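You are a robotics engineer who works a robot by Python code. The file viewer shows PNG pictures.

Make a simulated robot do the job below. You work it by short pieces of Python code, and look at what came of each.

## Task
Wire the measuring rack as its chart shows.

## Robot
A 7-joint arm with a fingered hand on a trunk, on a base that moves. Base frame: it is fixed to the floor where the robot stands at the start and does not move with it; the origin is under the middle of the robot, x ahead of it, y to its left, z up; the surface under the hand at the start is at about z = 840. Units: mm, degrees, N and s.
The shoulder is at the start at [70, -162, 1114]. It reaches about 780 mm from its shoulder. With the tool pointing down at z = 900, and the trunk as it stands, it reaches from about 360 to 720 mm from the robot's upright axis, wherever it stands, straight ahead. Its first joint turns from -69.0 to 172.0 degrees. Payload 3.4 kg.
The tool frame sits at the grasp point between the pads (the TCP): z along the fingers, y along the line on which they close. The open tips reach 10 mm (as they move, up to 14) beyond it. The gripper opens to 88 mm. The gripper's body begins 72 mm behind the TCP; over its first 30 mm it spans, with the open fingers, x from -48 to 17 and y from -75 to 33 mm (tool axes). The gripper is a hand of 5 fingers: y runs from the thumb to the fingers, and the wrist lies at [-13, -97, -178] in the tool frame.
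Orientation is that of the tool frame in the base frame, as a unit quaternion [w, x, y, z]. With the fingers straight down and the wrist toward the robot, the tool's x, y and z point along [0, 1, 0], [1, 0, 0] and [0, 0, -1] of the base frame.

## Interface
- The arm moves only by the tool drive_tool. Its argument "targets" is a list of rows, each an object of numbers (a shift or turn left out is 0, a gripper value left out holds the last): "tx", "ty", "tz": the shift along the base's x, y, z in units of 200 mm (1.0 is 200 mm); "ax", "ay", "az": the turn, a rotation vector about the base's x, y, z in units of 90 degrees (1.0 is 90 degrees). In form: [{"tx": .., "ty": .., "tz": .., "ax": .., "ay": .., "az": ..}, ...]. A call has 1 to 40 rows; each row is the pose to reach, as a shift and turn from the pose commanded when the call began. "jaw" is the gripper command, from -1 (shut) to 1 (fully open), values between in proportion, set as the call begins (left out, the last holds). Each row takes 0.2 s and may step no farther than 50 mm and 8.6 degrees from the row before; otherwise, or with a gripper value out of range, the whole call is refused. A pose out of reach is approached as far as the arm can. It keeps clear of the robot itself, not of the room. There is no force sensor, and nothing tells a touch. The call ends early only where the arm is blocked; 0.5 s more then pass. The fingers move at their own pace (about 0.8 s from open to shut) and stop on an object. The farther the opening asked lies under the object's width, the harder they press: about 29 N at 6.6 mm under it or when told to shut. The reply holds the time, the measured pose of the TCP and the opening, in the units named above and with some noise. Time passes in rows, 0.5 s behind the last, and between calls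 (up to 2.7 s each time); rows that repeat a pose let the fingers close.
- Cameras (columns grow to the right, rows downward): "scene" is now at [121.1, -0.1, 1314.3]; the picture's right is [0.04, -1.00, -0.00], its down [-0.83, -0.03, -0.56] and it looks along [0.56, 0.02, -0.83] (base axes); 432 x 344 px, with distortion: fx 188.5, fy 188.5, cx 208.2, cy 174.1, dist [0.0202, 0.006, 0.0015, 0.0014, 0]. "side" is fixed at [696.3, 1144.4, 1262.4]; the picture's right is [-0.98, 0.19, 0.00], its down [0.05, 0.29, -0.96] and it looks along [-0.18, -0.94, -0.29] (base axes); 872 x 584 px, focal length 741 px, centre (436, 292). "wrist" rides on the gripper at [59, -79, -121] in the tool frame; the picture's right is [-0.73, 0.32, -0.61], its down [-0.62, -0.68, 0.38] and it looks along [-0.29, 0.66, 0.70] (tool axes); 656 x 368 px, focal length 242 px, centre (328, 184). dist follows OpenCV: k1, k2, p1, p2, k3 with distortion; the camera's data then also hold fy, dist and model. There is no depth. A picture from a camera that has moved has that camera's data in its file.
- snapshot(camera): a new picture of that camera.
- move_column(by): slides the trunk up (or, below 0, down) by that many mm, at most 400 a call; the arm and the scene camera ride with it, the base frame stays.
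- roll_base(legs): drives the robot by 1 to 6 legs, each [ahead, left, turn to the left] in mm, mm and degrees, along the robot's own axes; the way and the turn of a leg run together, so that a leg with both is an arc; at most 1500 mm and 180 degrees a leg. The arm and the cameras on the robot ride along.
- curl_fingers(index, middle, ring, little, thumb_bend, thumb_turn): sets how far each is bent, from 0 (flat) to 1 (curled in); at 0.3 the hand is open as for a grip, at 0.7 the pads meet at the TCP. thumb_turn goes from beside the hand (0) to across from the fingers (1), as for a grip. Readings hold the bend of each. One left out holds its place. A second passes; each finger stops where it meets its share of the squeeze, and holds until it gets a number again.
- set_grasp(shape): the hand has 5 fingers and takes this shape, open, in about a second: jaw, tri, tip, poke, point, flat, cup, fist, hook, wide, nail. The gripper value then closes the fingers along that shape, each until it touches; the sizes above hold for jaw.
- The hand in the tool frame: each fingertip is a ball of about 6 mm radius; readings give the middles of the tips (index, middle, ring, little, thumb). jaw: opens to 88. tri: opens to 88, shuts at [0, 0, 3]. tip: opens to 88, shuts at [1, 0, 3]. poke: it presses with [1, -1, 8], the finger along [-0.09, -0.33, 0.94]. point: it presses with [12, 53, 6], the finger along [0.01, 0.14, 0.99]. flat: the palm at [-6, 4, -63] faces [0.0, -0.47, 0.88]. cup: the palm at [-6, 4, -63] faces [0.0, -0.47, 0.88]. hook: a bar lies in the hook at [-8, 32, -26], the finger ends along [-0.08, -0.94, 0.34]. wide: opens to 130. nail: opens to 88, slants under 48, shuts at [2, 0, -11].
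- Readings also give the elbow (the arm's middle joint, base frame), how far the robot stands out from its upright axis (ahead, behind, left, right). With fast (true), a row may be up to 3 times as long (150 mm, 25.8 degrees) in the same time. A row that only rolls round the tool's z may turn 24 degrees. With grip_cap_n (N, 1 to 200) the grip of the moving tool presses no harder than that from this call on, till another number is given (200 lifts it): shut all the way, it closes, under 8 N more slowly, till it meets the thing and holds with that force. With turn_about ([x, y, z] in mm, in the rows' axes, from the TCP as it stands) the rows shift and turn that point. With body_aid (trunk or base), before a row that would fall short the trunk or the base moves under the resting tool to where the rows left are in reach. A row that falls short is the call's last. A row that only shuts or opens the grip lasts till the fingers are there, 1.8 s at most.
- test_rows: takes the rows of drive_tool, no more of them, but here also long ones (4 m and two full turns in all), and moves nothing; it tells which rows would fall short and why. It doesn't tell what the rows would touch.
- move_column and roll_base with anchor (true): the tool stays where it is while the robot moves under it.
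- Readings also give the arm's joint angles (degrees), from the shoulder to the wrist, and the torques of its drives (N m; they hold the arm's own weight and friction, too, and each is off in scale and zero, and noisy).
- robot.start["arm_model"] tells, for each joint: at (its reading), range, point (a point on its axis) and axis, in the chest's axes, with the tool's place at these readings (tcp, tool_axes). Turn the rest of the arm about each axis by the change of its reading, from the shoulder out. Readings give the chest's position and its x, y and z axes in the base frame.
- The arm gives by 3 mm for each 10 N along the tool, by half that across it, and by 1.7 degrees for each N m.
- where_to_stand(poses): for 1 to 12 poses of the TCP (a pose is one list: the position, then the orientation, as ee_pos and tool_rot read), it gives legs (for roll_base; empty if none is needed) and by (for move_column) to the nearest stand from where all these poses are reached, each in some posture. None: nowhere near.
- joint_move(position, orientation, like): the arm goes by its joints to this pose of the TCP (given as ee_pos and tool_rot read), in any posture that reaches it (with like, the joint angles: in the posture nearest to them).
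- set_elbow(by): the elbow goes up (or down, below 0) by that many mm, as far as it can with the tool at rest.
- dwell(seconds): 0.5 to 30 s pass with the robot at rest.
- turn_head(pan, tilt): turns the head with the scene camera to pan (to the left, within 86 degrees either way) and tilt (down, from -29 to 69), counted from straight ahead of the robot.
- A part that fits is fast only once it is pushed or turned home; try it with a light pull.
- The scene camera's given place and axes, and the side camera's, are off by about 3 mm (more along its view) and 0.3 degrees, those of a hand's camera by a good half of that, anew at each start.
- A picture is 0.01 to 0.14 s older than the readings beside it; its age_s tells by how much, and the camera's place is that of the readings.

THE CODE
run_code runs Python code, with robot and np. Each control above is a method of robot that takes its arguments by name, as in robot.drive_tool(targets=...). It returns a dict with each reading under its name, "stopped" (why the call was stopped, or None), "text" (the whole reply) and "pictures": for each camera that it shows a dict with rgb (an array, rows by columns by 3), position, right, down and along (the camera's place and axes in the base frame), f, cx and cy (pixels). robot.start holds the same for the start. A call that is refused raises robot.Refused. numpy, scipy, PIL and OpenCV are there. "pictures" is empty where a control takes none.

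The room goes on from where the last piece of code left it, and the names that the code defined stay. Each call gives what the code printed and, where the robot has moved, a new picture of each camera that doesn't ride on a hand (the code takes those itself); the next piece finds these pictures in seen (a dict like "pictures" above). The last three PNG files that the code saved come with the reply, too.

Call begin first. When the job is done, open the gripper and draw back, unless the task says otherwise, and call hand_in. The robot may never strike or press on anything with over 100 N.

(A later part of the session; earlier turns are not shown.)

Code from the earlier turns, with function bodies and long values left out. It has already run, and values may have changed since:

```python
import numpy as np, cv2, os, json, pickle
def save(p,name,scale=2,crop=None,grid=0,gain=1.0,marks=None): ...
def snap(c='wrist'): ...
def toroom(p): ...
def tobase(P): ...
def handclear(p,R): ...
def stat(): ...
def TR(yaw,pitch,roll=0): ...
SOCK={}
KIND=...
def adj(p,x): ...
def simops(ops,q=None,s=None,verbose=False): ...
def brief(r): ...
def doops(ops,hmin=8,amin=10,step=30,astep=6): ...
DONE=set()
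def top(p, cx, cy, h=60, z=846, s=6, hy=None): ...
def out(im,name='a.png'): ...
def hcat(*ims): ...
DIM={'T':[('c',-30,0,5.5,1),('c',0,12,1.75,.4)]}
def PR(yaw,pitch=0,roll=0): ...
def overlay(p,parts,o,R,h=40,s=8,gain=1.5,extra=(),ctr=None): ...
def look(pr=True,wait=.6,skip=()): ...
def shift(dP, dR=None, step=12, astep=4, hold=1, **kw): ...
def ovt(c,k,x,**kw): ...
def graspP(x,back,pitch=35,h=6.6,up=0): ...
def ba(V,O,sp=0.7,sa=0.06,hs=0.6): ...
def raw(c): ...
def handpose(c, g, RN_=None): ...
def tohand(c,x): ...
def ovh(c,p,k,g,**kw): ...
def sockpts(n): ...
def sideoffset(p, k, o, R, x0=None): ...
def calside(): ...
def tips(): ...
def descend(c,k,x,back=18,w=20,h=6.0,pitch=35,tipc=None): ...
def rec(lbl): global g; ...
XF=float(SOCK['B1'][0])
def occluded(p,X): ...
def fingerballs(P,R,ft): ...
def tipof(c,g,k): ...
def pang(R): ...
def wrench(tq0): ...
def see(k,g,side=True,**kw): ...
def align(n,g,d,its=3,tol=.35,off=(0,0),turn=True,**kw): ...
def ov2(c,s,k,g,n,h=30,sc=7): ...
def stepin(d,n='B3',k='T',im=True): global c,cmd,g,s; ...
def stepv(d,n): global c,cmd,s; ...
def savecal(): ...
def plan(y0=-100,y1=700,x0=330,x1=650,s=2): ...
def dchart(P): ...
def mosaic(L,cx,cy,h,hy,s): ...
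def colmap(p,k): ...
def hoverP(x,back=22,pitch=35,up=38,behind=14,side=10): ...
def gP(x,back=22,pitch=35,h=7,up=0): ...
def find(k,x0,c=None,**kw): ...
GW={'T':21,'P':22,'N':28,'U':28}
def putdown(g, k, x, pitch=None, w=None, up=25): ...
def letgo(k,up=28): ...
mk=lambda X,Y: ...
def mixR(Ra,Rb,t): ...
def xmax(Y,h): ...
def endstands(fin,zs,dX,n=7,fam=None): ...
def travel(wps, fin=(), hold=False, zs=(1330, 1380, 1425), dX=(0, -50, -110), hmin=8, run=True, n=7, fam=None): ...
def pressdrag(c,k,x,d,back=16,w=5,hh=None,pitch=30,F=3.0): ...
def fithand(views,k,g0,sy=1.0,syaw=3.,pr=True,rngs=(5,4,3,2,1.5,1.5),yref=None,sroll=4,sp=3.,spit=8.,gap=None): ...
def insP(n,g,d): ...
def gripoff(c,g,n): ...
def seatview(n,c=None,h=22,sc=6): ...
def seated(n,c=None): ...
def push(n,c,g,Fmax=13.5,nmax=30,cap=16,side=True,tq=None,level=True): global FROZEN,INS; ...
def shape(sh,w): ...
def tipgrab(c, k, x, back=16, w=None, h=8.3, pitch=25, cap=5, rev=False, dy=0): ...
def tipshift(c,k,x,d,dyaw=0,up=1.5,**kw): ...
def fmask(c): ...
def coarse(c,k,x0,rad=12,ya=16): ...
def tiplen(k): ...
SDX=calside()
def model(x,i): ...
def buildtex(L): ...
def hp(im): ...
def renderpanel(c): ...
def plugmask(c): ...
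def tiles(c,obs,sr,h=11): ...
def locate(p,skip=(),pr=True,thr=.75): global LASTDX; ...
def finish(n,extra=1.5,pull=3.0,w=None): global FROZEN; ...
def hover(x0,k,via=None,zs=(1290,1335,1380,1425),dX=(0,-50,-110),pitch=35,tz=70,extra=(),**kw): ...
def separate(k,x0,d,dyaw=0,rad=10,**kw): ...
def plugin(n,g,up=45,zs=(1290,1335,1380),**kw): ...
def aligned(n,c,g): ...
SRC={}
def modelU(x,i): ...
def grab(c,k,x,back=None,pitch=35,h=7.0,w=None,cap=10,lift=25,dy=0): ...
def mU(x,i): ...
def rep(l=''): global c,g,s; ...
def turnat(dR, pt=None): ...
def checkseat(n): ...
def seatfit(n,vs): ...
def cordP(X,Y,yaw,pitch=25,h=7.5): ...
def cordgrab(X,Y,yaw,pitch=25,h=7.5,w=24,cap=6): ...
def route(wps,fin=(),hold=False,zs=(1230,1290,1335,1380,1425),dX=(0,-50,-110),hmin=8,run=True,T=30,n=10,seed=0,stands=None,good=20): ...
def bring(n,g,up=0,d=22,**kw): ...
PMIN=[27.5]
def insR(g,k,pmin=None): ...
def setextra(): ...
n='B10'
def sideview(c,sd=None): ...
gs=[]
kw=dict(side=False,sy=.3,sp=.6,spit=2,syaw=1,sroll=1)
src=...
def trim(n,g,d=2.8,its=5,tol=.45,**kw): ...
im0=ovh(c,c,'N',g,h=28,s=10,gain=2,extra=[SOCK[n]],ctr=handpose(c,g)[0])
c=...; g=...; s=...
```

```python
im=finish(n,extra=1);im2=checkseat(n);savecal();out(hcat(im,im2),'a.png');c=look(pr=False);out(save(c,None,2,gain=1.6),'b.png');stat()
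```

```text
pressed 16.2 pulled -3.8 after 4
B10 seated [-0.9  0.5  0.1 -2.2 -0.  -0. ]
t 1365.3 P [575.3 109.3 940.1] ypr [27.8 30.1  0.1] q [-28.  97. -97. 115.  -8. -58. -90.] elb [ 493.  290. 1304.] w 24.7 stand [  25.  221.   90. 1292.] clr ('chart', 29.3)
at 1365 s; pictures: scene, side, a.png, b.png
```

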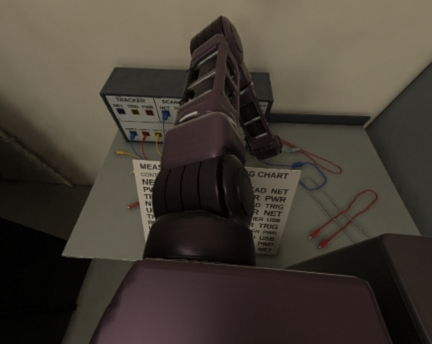

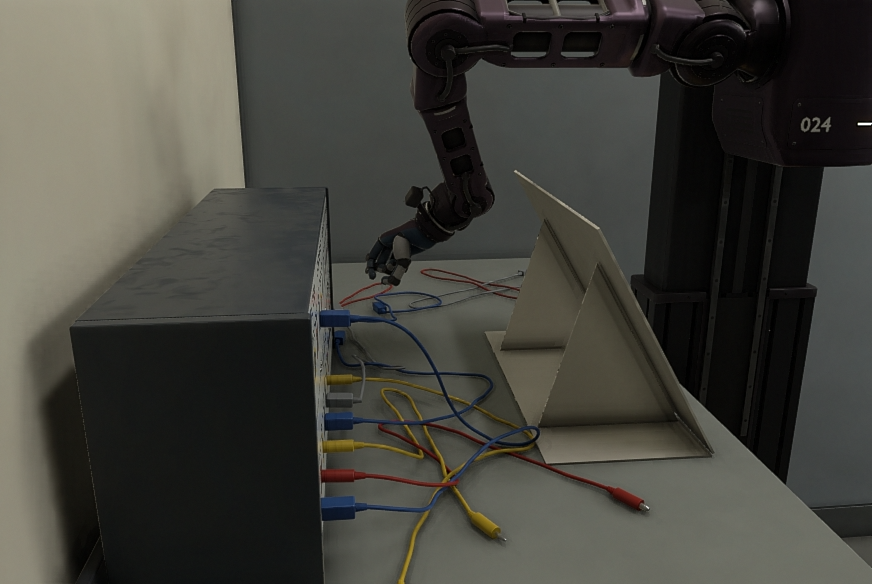

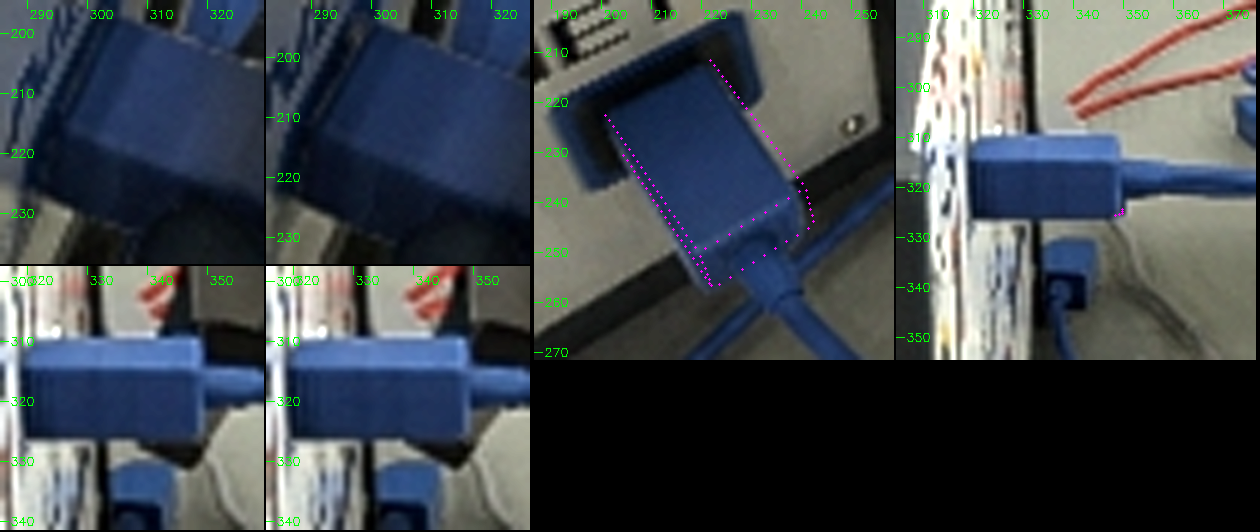

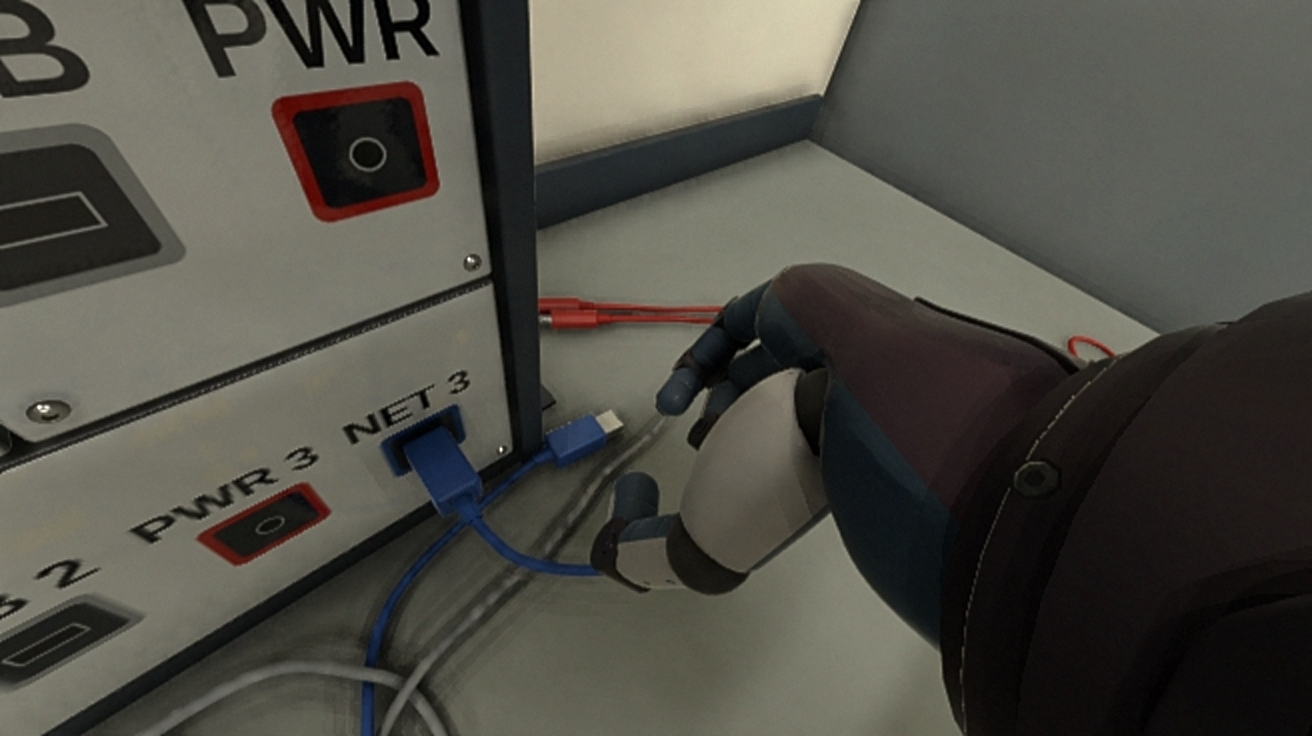

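```python
V=[c]
for Pq,Rq in[([612,165,930],TR(0,27)),([600,70,900],TR(0,24))]:
    ops=[('go',(np.array(Pq)+[-25,0,15],Rq),(Pq,Rq))];r=simops(ops);print(brief(r))
    if r['ok'] and r['hand']>4 and r['arm']>12: doops(ops,hmin=4);V.append(look(pr=False));print(V[-1]['n'],XF-toroom(V[-1]['position'])[0])
print(seatfit(n,V).round(1),[seatfit(n,[v]).round(1) for v in V])
out(hcat(*[overlay(v,DIM['N'][:1],SOCK[n],PR(0),h=36,s=8,gain=2.2,ctr=SOCK[n]-[14,0,0]) for v in V]))
```

```text
{'ok': True, 'mm': 28, 'arm': 40, 'hand': 15, 'leg': 999, 'q': array([ -30.,  105.,  -74.,  104.,   53.,  -33., -127.]), 'me': 36, 's': array([  25.,  221.,   90., 1292.])}
208 37.399071042434
{'ok': True, 'mm': 35, 'arm': 77, 'hand': 20, 'leg': 999, 'q': array([ -29.,   95.,  -88.,   96.,   29.,  -24., -106.]), 'me': 37, 's': array([  25.,  222.,   90., 1292.])}
85 44.18777243351121
[-0.5  0.   0.3 -2.7  1.8 -1.4] [array([-0.6, -0. , -0. , -2.9,  1.1, -2.7]), array([-0.4, -0.2,  0.2, -1.6,  1.9,  0.7]), array([-0.1,  0.9,  0.1, -1.4,  5.1,  6.3])]
at 1370 s; pictures: scene, side, a.png
```

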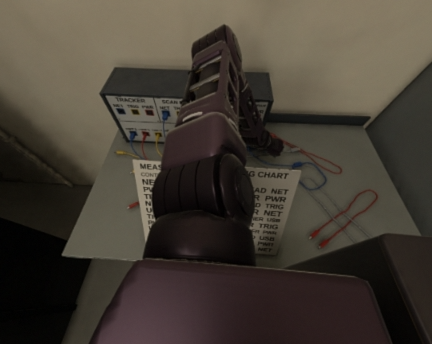

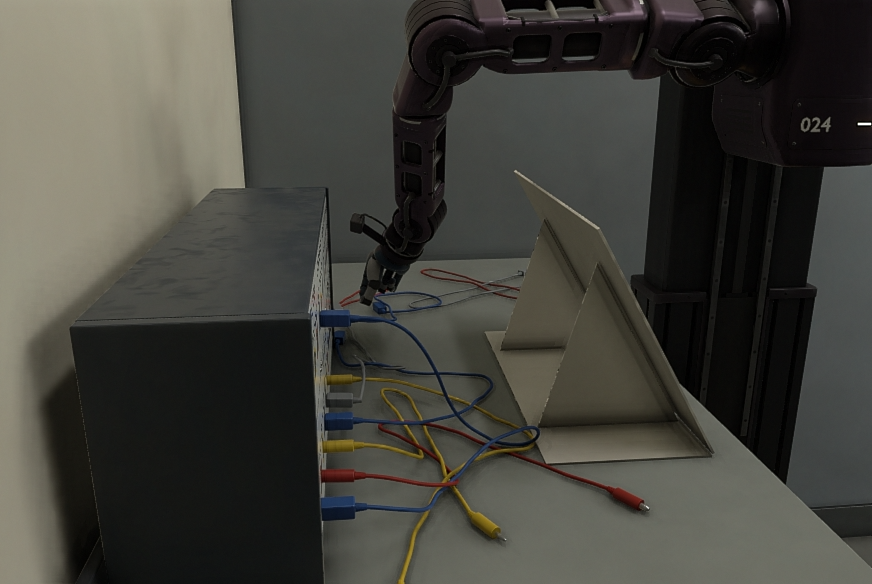

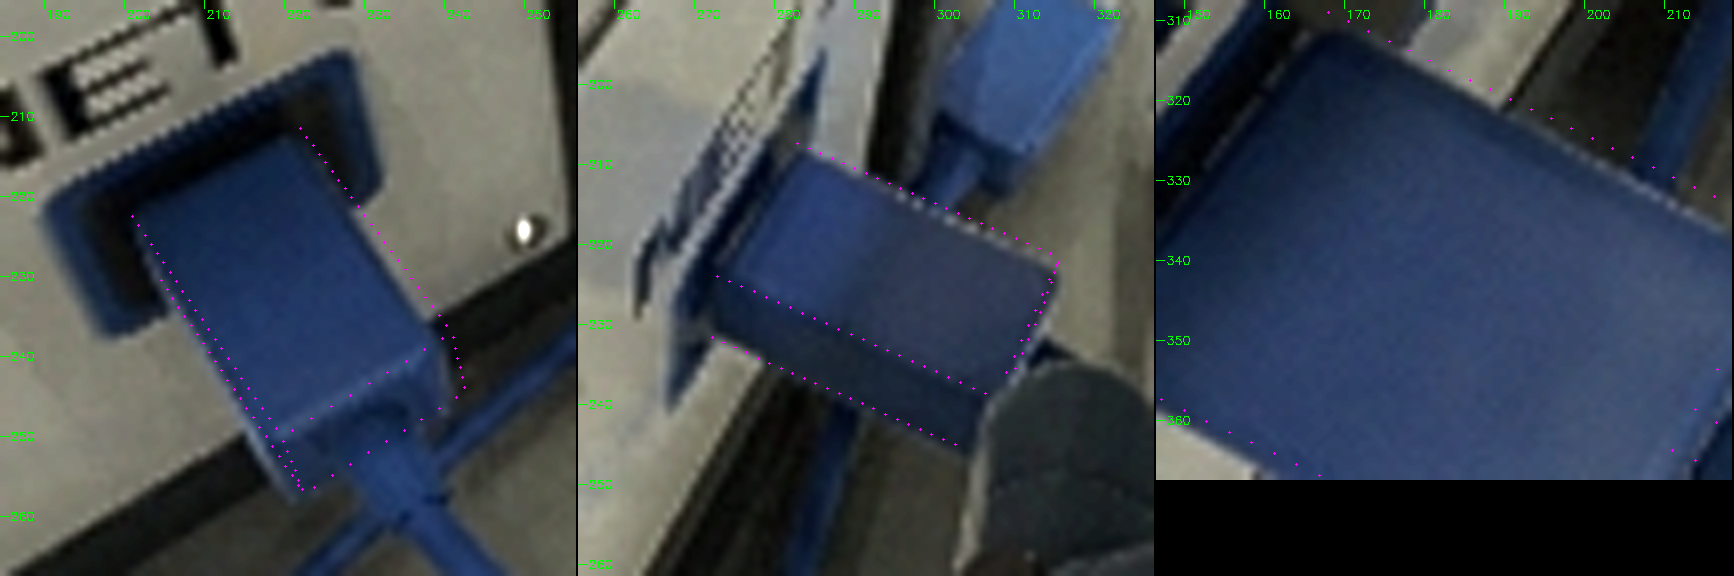

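```python
doops([('go',([575,60,950],TR(10,20)))]);travel([([640,-60,940],TR(45,10))],zs=(1230,1290));c1=look(pr=False)
out(save(c1,None,2,gain=1.8),'a.png');out(top(c1,660,-40,h=130,hy=160,s=3,z=844),'b.png');stat()
```

```text
travel A [  25.   85.   90. 1292.] mm 35 35 arm 74 74 hand 50 ex 16 q [ -28.   97. -103.   93.  -33.  -33.  -88.]
t 1374.7 P [641.  -59.7 940.4] ypr [45.  10.1  0.2] q [ -29.   98. -103.   93.  -33.  -33.  -88.] elb [ 493.  152. 1308.] w 24.7 stand [  24.   82.   90. 1293.] clr ('rack', 108.9)
at 1375 s; pictures: scene, side, a.png, b.png
```

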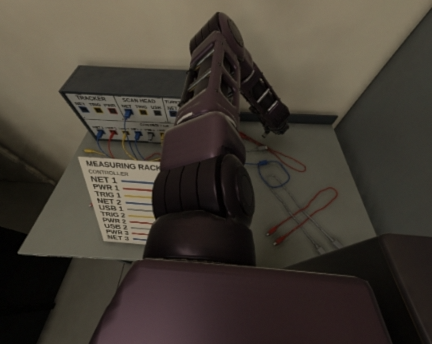

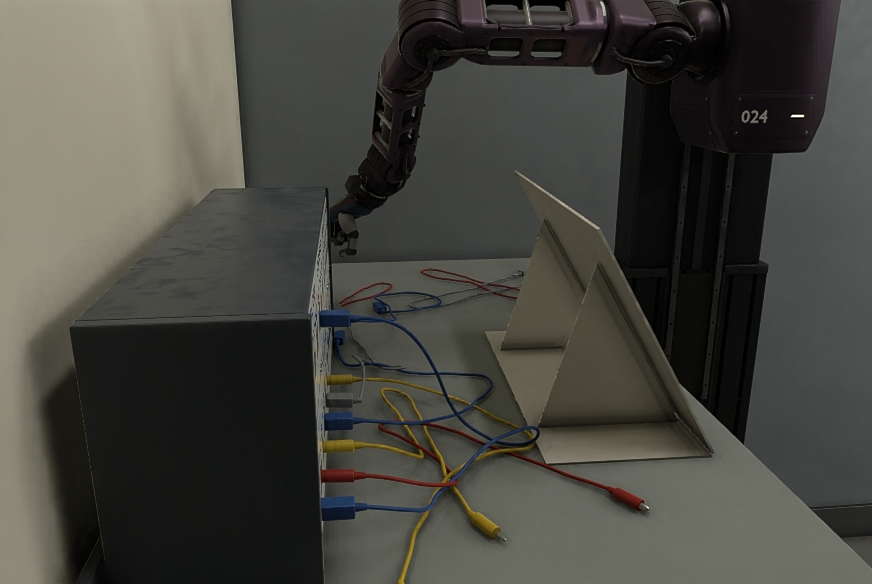

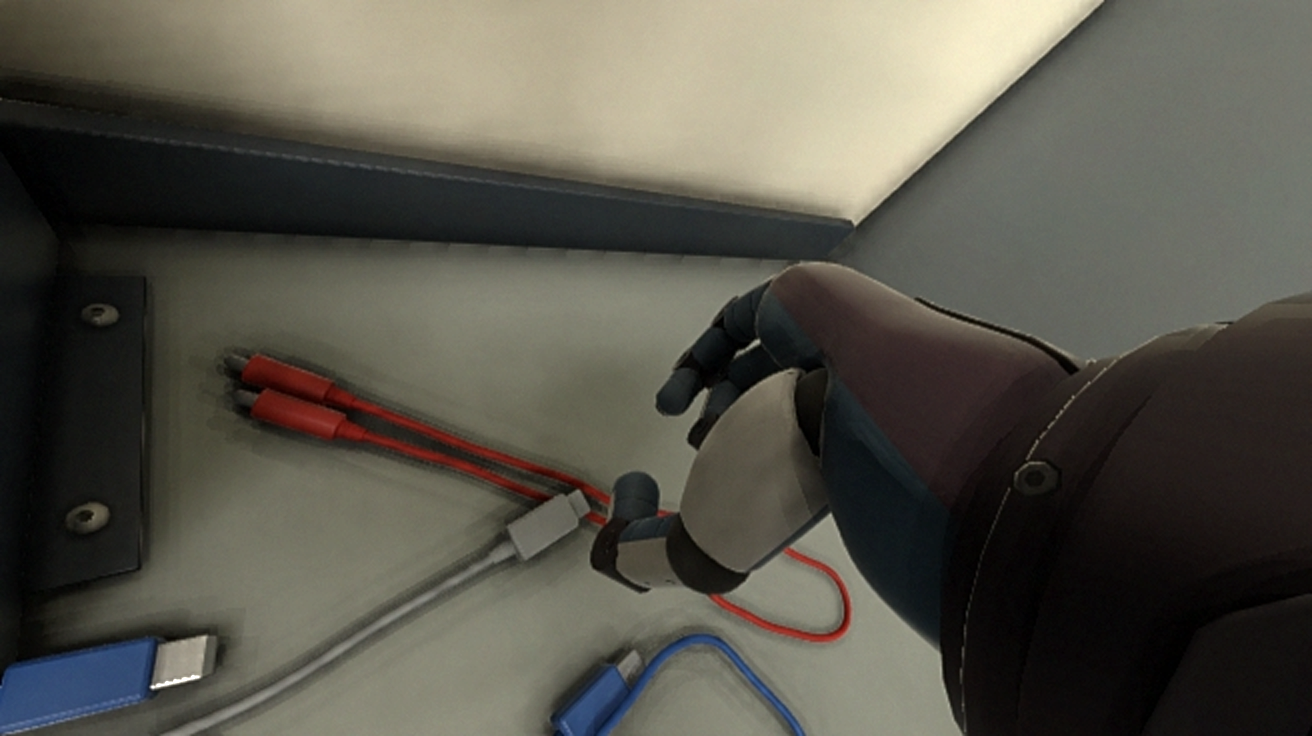

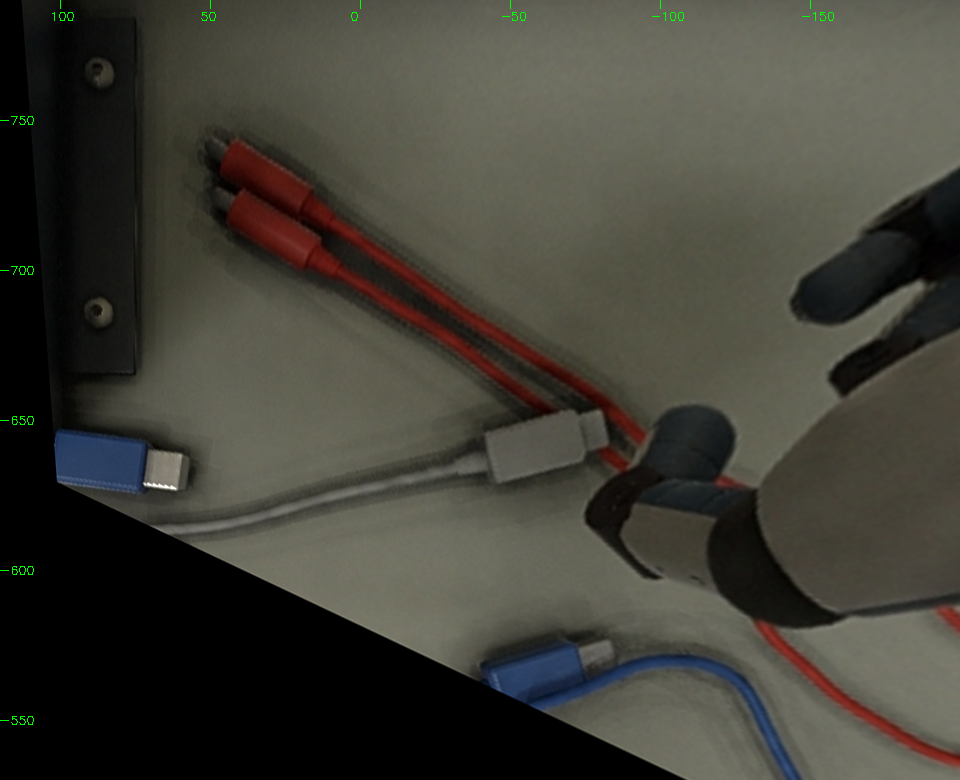

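```python
xa=[722,42,61];xb=[738,44,60]
for xx in(xa,xb,[684,42,61]):
    P,R=gP(xx,22,35);print(handclear(tobase(P),R))
hover(xa,'P',zs=(1230,1290),up=42,tz=25,extra=[gP(xb,22),gP([684,42,61],16,30)])
c,x=find('P',xa,rad=5,ya=8);c,x2=find('P',xb,c=c,rad=5,ya=8);out(hcat(ovt(c,'P',x,h=45,s=7,gain=2),ovt(c,'P',x2,h=45,s=7,gain=2)));stat()
```

```text
{'chart': 200.2, 'rack': 32.2, 'table': -3.7, 'back': 71.2, 'right': 379.5}
{'chart': 211.8, 'rack': 24.9, 'table': -3.7, 'back': 55.9, 'right': 383.3}
{'chart': 169.0, 'rack': 55.0, 'table': -3.7, 'back': 109.2, 'right': 379.5}
travel A [  25.   71.   90. 1293.] mm 29 34 arm 82 50 hand 38 ex 12 q [ -18.   78. -100.   71.  -28.  -47.  -97.]
found [720.6  41.3 844.8  57.5  -0.   -0. ] score 0.72
found [736.8  43.7 844.8  58.4   0.    0. ] score 0.78
t 1377.9 P [714.8   5.9 879.3] ypr [61.  35.3  0.1] q [ -26.   80. -100.   66.  -36.  -51.  -80.] elb [ 483.   98. 1218.] w 24.7 stand [  25.   72.   90. 1292.] clr ('chart', 78.2)
at 1378 s; pictures: scene, side, a.png
```

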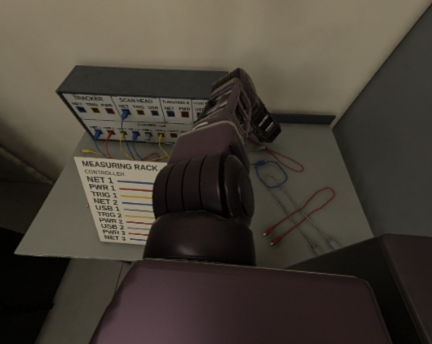

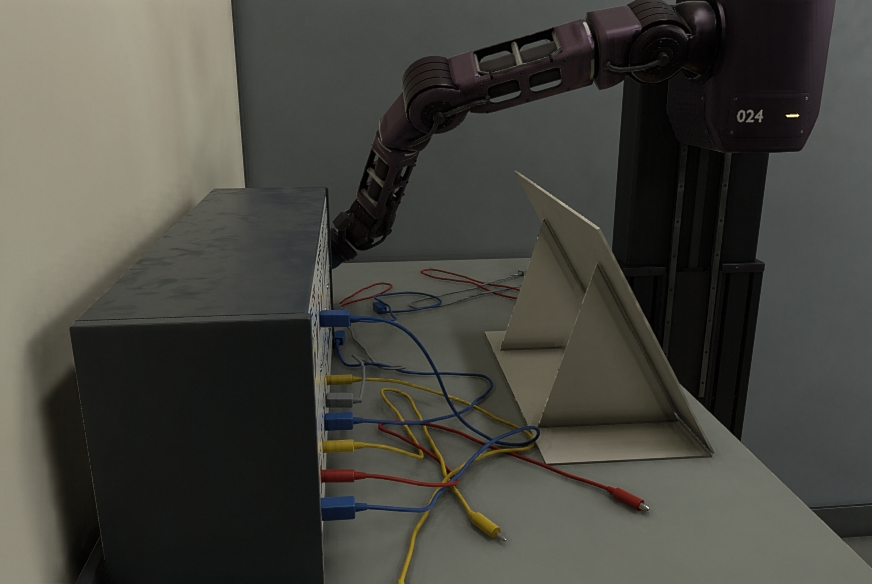

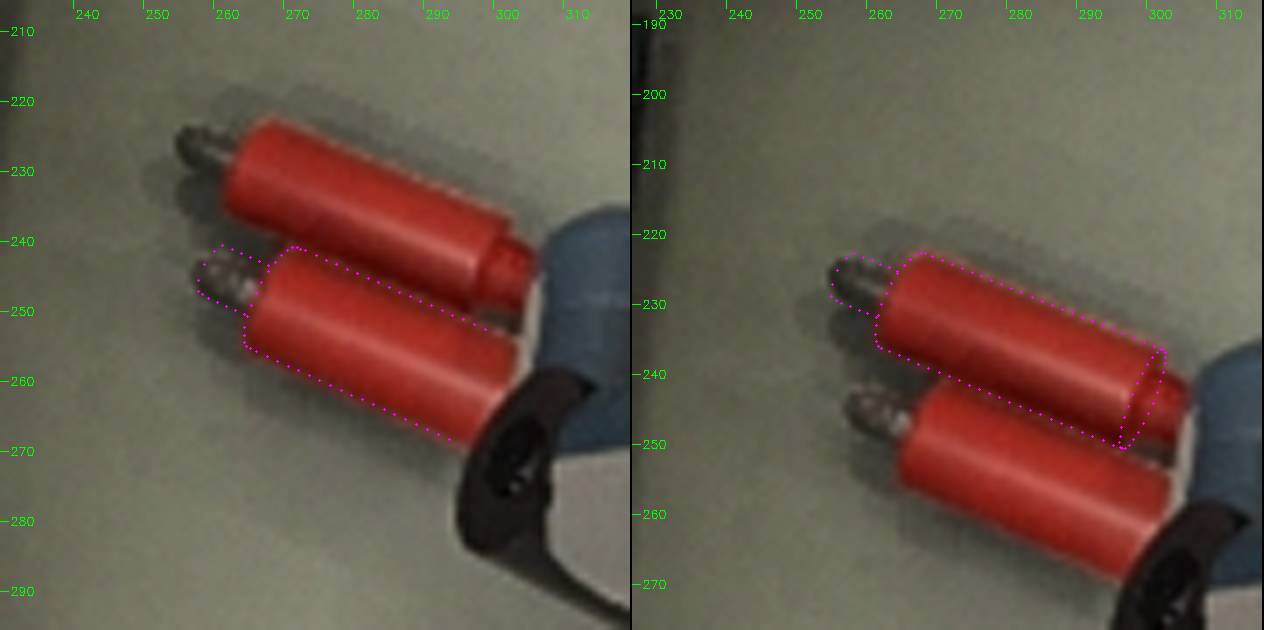

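```python
im=tipshift(c,'P',x,[-32,-2],dyaw=0,back=14,w=18,dy=8,h=8.3,pitch=25,cap=5)
doops([('go',hoverP(xb,22,up=42,behind=15,side=8))],hmin=5);shape('nail',GW['P']);c,x=find('P',[741,41,58],rad=10,ya=16)
out(hcat(im,ovt(c,'P',x,h=50,s=4,gain=2),top(c,715,20,h=50,hy=70,s=4)));stat()
```

```text
tip down err [-1.1  0.4 -0.2] F [ 1.9 -0.2 -2.3]
(5.3, [1.3, 9.3, 4.0], [-0.5, -9.9, 1.7])
found [737.3  32.8 844.8  52.8  -0.    0. ] score 0.9
t 1398.8 P [729.3  14.2 878.9] ypr [60.1 34.8  0.1] q [ -25.   80. -100.   62.  -36.  -47.  -79.] elb [ 481.   97. 1221.] w 20.6 stand [  25.   72.   90. 1292.] clr ('chart', 77.6)
at 1399 s; pictures: scene, side, a.png
```

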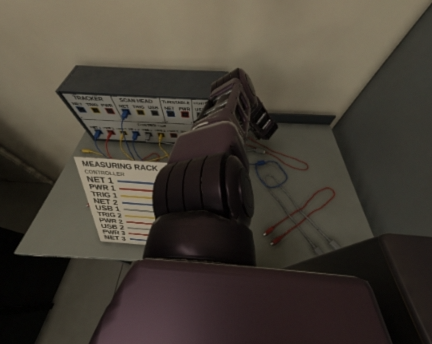

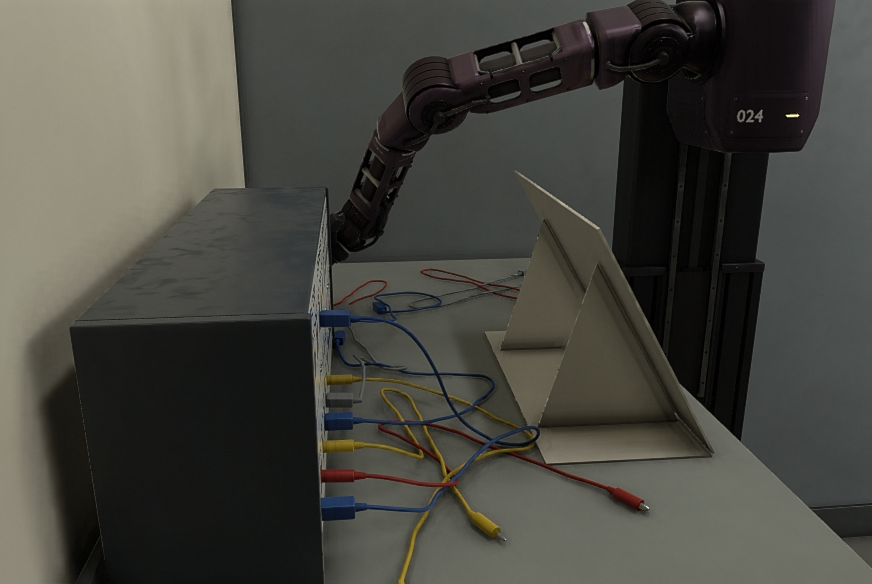

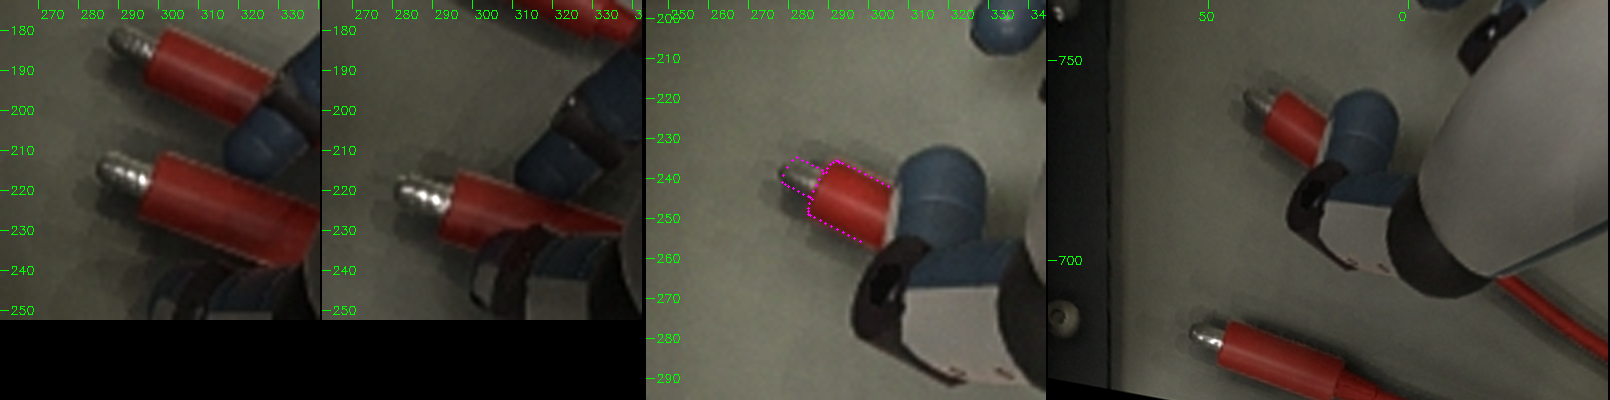

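```python
c,g,im=grab(c,'P',x);out(im,'a.png')
best=[]
for Yb in(72,30,-20):
    ops=[('go',([715,-30,930],TR(45,30))),('anchor',25,Yb),('go',([600,-40,965],TR(20,28)),([575,30,965],TR(3,30)))];r=simops(ops);print(brief(r))
    if r['ok']: best.append((min(r['mm']*2,r['arm']/2,r['hand']),ops,r))
best.sort(key=lambda a:-a[0]);ops,r=best[0][1:]
assert best[0][0]>12
doops(ops,step=20,astep=5);c,s,g=see('P',g,side=False);print(g.round(1),tips());out(save(c,None,2,gain=1.7),'b.png')
```

```text
down err [ 0.9 -1.  -0.6] F [ 0.6  0.3 -2.7]
hold [20.2 -3.5  0.7  2.3  1.9 -0.3] (5.6, [3.3, 8.0, -10.7], [3.2, -13.8, -10.9])
{'ok': True, 'mm': 24, 'arm': 57, 'hand': 34, 'leg': 231, 'q': array([ -28.,  111.,  -75.,  120.,   40.,  -42., -112.]), 'me': 24, 's': array([  25.,   72.,   90., 1293.])}
{'ok': True, 'mm': 24, 'arm': 57, 'hand': 34, 'leg': 195, 'q': array([ -27.,  113.,  -67.,  120.,   51.,  -46., -121.]), 'me': 24, 's': array([  25.,   30.,   90., 1293.])}
{'ok': True, 'mm': 25, 'arm': 57, 'hand': 34, 'leg': 152, 'q': array([ -25.,  113.,  -58.,  118.,   61.,  -54., -130.]), 'me': 26, 's': array([  25.,  -20.,   90., 1293.])}
[20.4 -3.3  0.5  4.2  5.2 -0.3] (6.1, [2.5, 7.5, -10.0], [2.5, -11.8, -11.6])
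at 1413 s; pictures: scene, side, a.png, b.png
```

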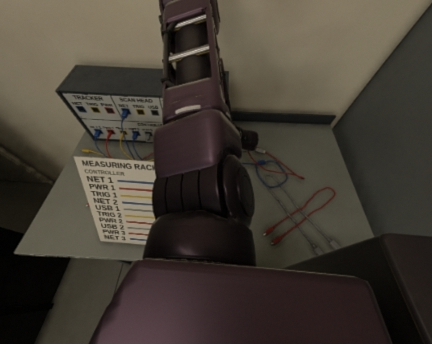

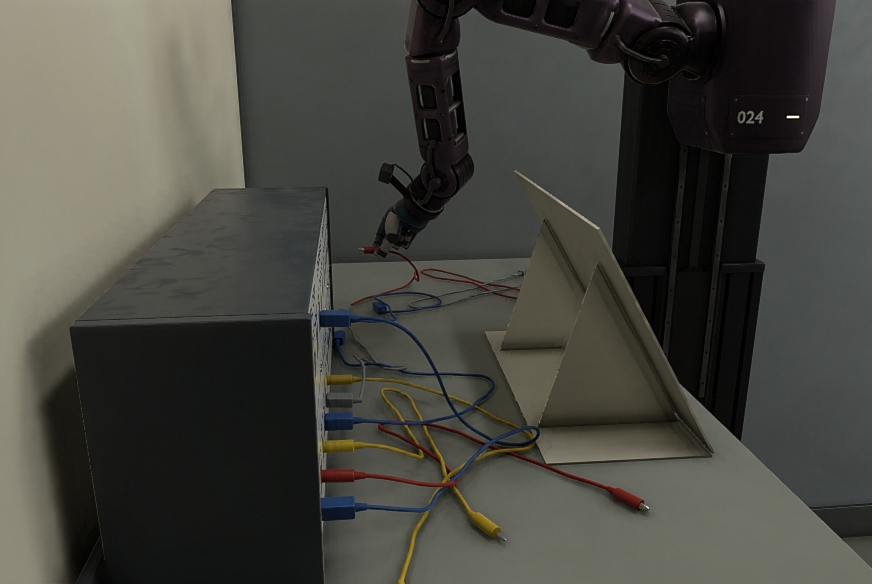

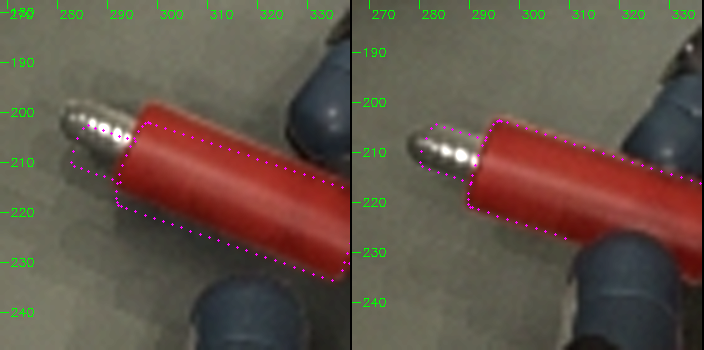

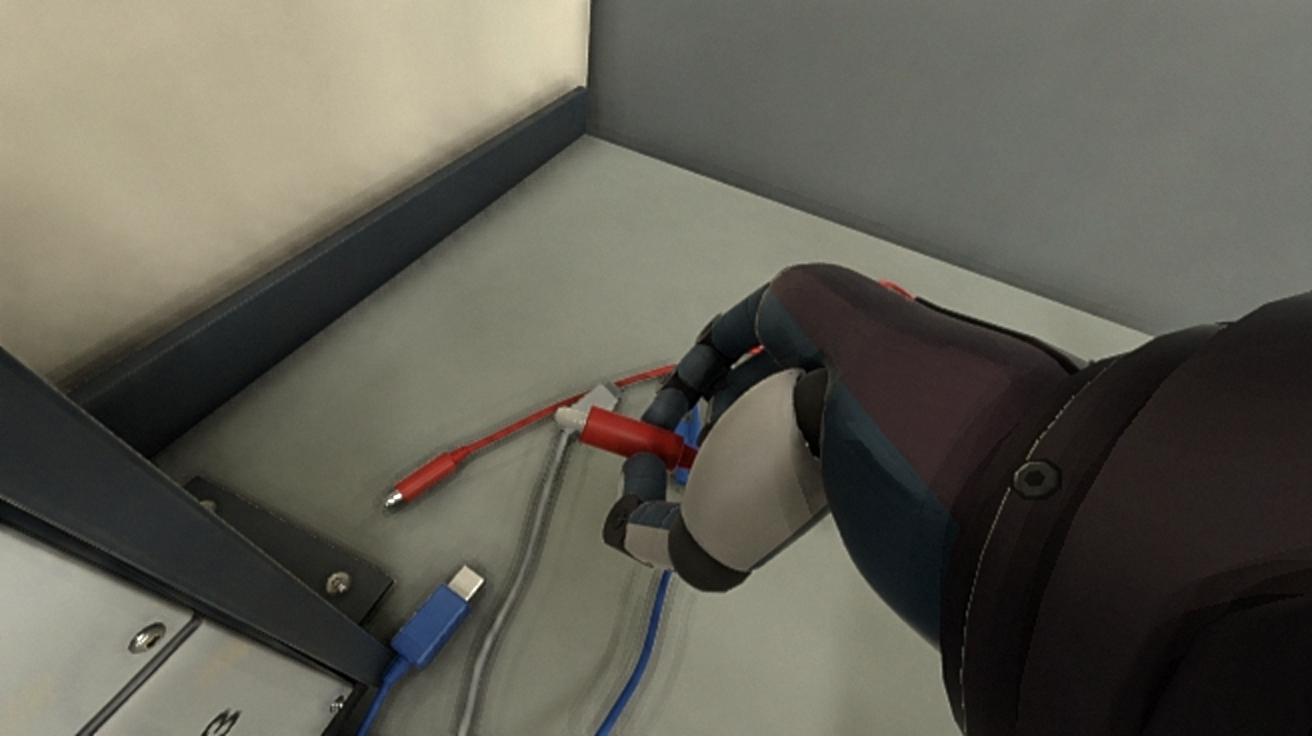

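```python
PMIN[0]=27.5;n='B9';c,s,g=plugin(n,g)
if not aligned(n,c,g): c,s,g=trim(n,g)
out(ov2(c,s,'P',g,n,h=30,sc=10));print(aligned(n,c,g),tips())
```

```text
travel A [  25.  244.   90. 1290.] mm 23 35 arm 54 62 hand 13 ex 0 q [ -31.   97.  -65.   93.   62.  -40. -136.]
B9 tip [-8.6  0.6 -0.5] ang [3.5 8.7 0.3] g [22.8 -4.  -2.2  6.5 14.2 -0.3] loc 165 cam gap 42.0
B9 tip [-2.4 -0.2 -0.3] ang [5.6 7.1 0.3] g [21.6 -4.4 -1.4  8.7 12.5 -0.3] loc 150 cam gap 35.5
True (5.2, [2.7, 7.4, -10.5], [0.9, -11.7, -11.9])
at 1424 s; pictures: scene, side, a.png
```

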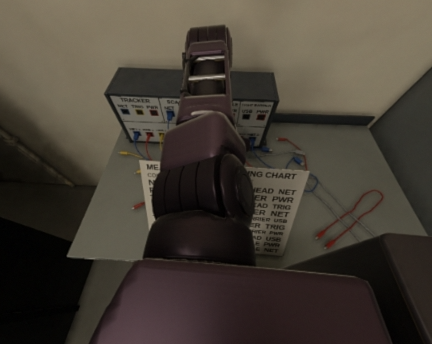

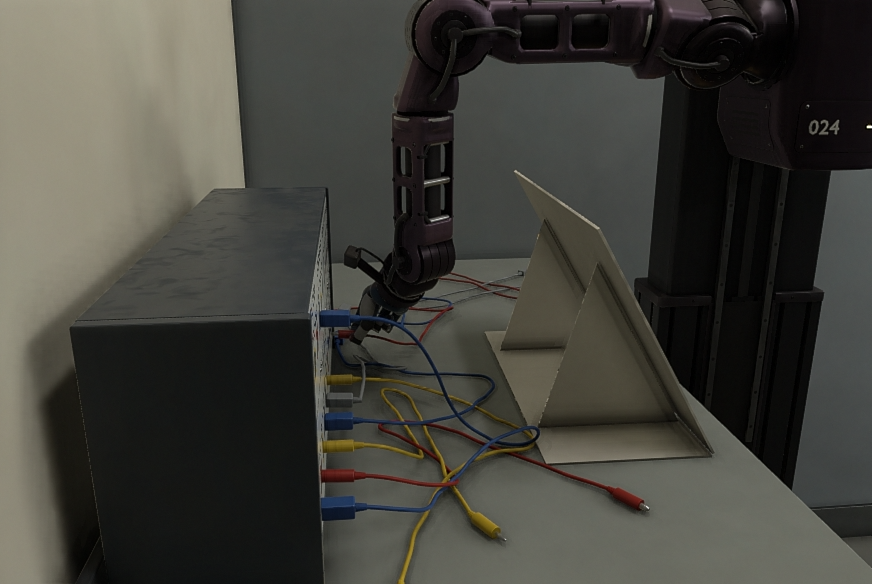

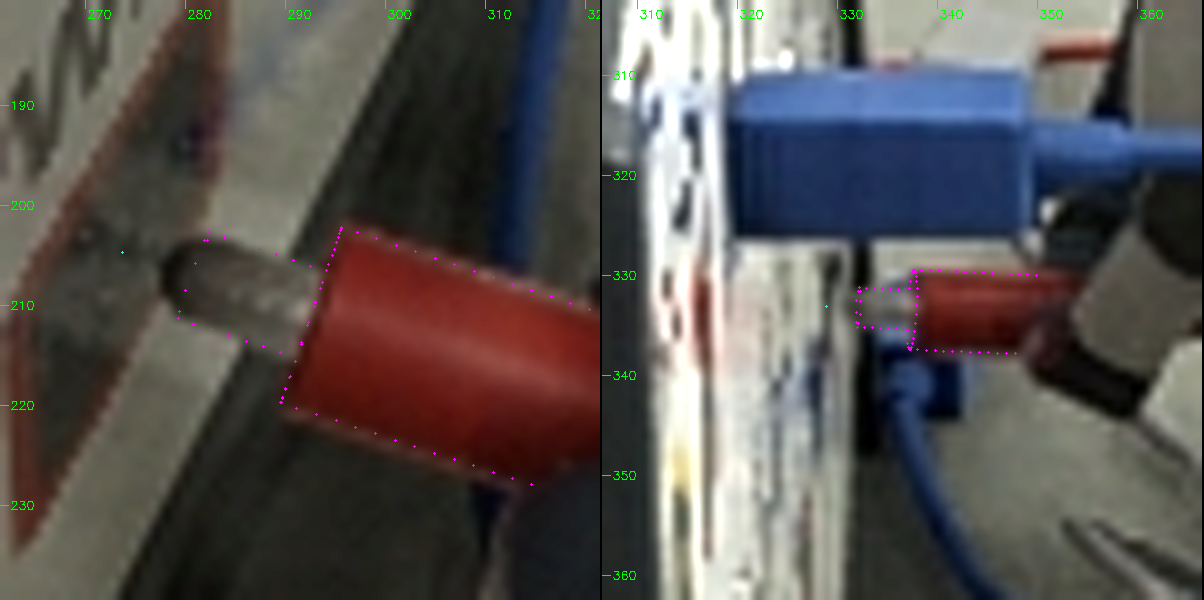

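```python
c,s,g,res=push(n,c,g);out(ov2(c,s,'P',g,n,h=30,sc=10))
```

```text
-2.4(0,0,0) -1.1(0,0,0) 0.1(1,-0,-0) 0.7(2,0,0) 2.2(3,1,1) 2.4(4,1,1) 2.8(5,1,0) 3.6(5,-1,0) 3.9(7,-1,-0) 4.5(8,-1,-0) 4.8(9,-0,0) 5.3(12,0,-0) 7.6(8,0,2) 8.9(11,0,-1)
push: home F [10.7  0.2 -0.6] ang [-0.  -3.8  0.1] g [19.7 -3.4 -2.2  3.   1.8 -0.3] gap 21.7 fingers -20.3
at 1439 s; pictures: scene, side, a.png
```

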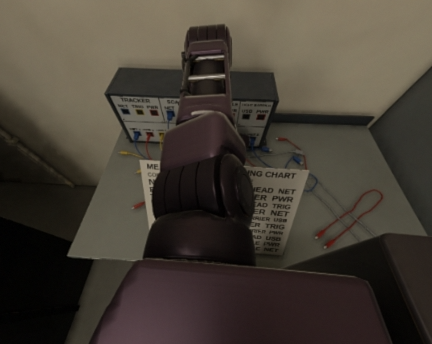

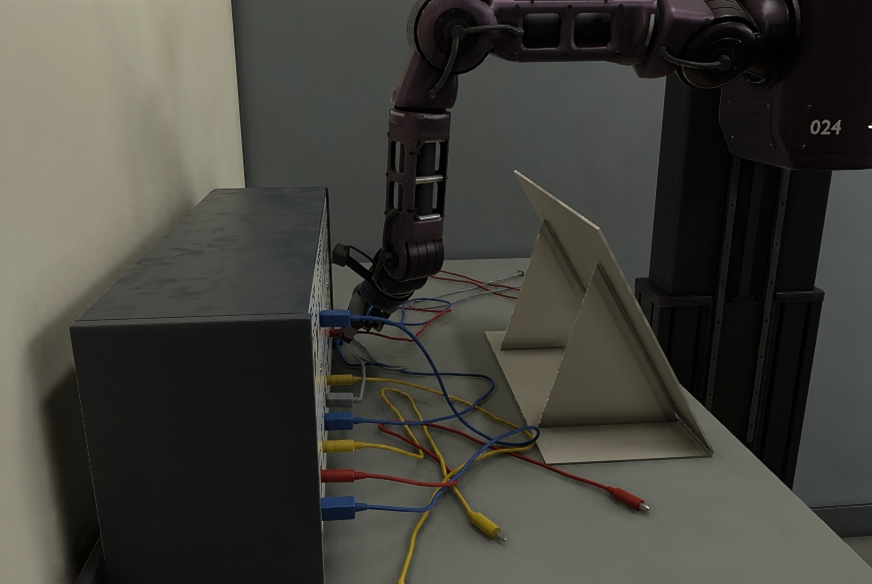

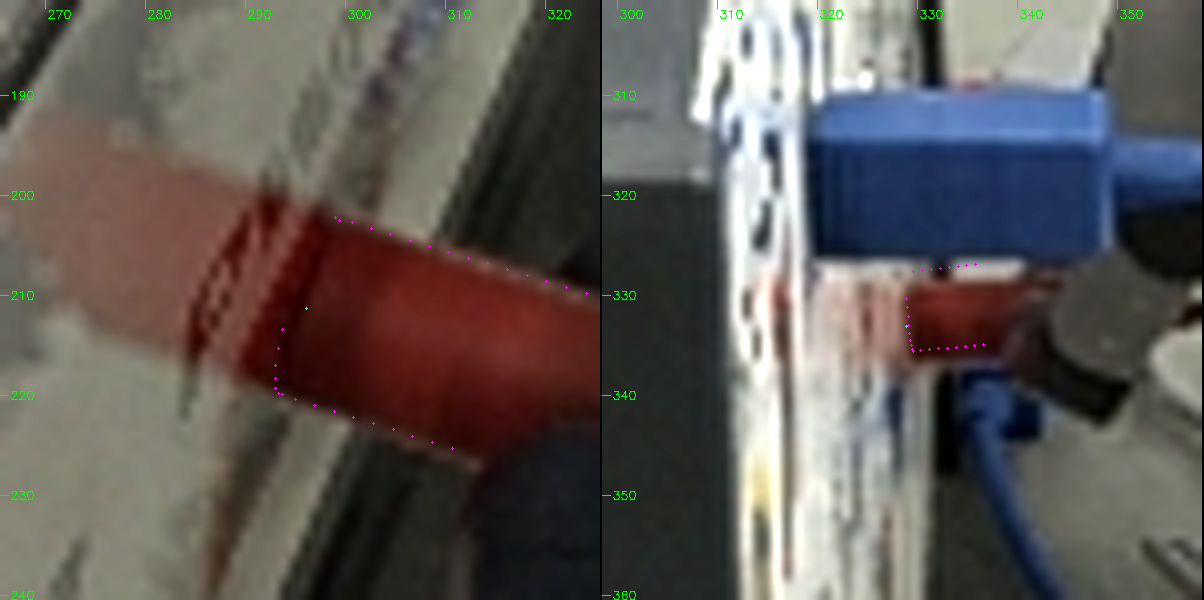

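```python
im=finish(n,extra=2);im2=checkseat(n);savecal();out(hcat(im,im2),'a.png')
travel([([520,-60,990],TR(20,5))],zs=(1290,1335));c1=look(pr=False)
out(save(c1,None,2,gain=1.8),'b.png');out(plan(-400,450,300,680,2),'c.png');stat()
```

```text
pressed 12.2 pulled -4.7 after 3
B9 seated [-0.2  0.3  0.1  0.2  0.1  0. ]
travel A [  25.  155.   90. 1335.] mm 23 23 arm 28 28 hand 57 ex 0 q [ -37.   95. -101.  108.  -27.  -33.  -78.]
t 1456.4 P [523.4 -60.2 990.4] ypr [20.2  4.7  0.2] q [ -36.   96. -102.  108.  -27.  -32.  -78.] elb [ 493.  219. 1339.] w 20.1 stand [  25.  154.   90. 1336.] clr ('chart', 74.5)
at 1456 s; pictures: scene, side, a.png, b.png, c.png
```

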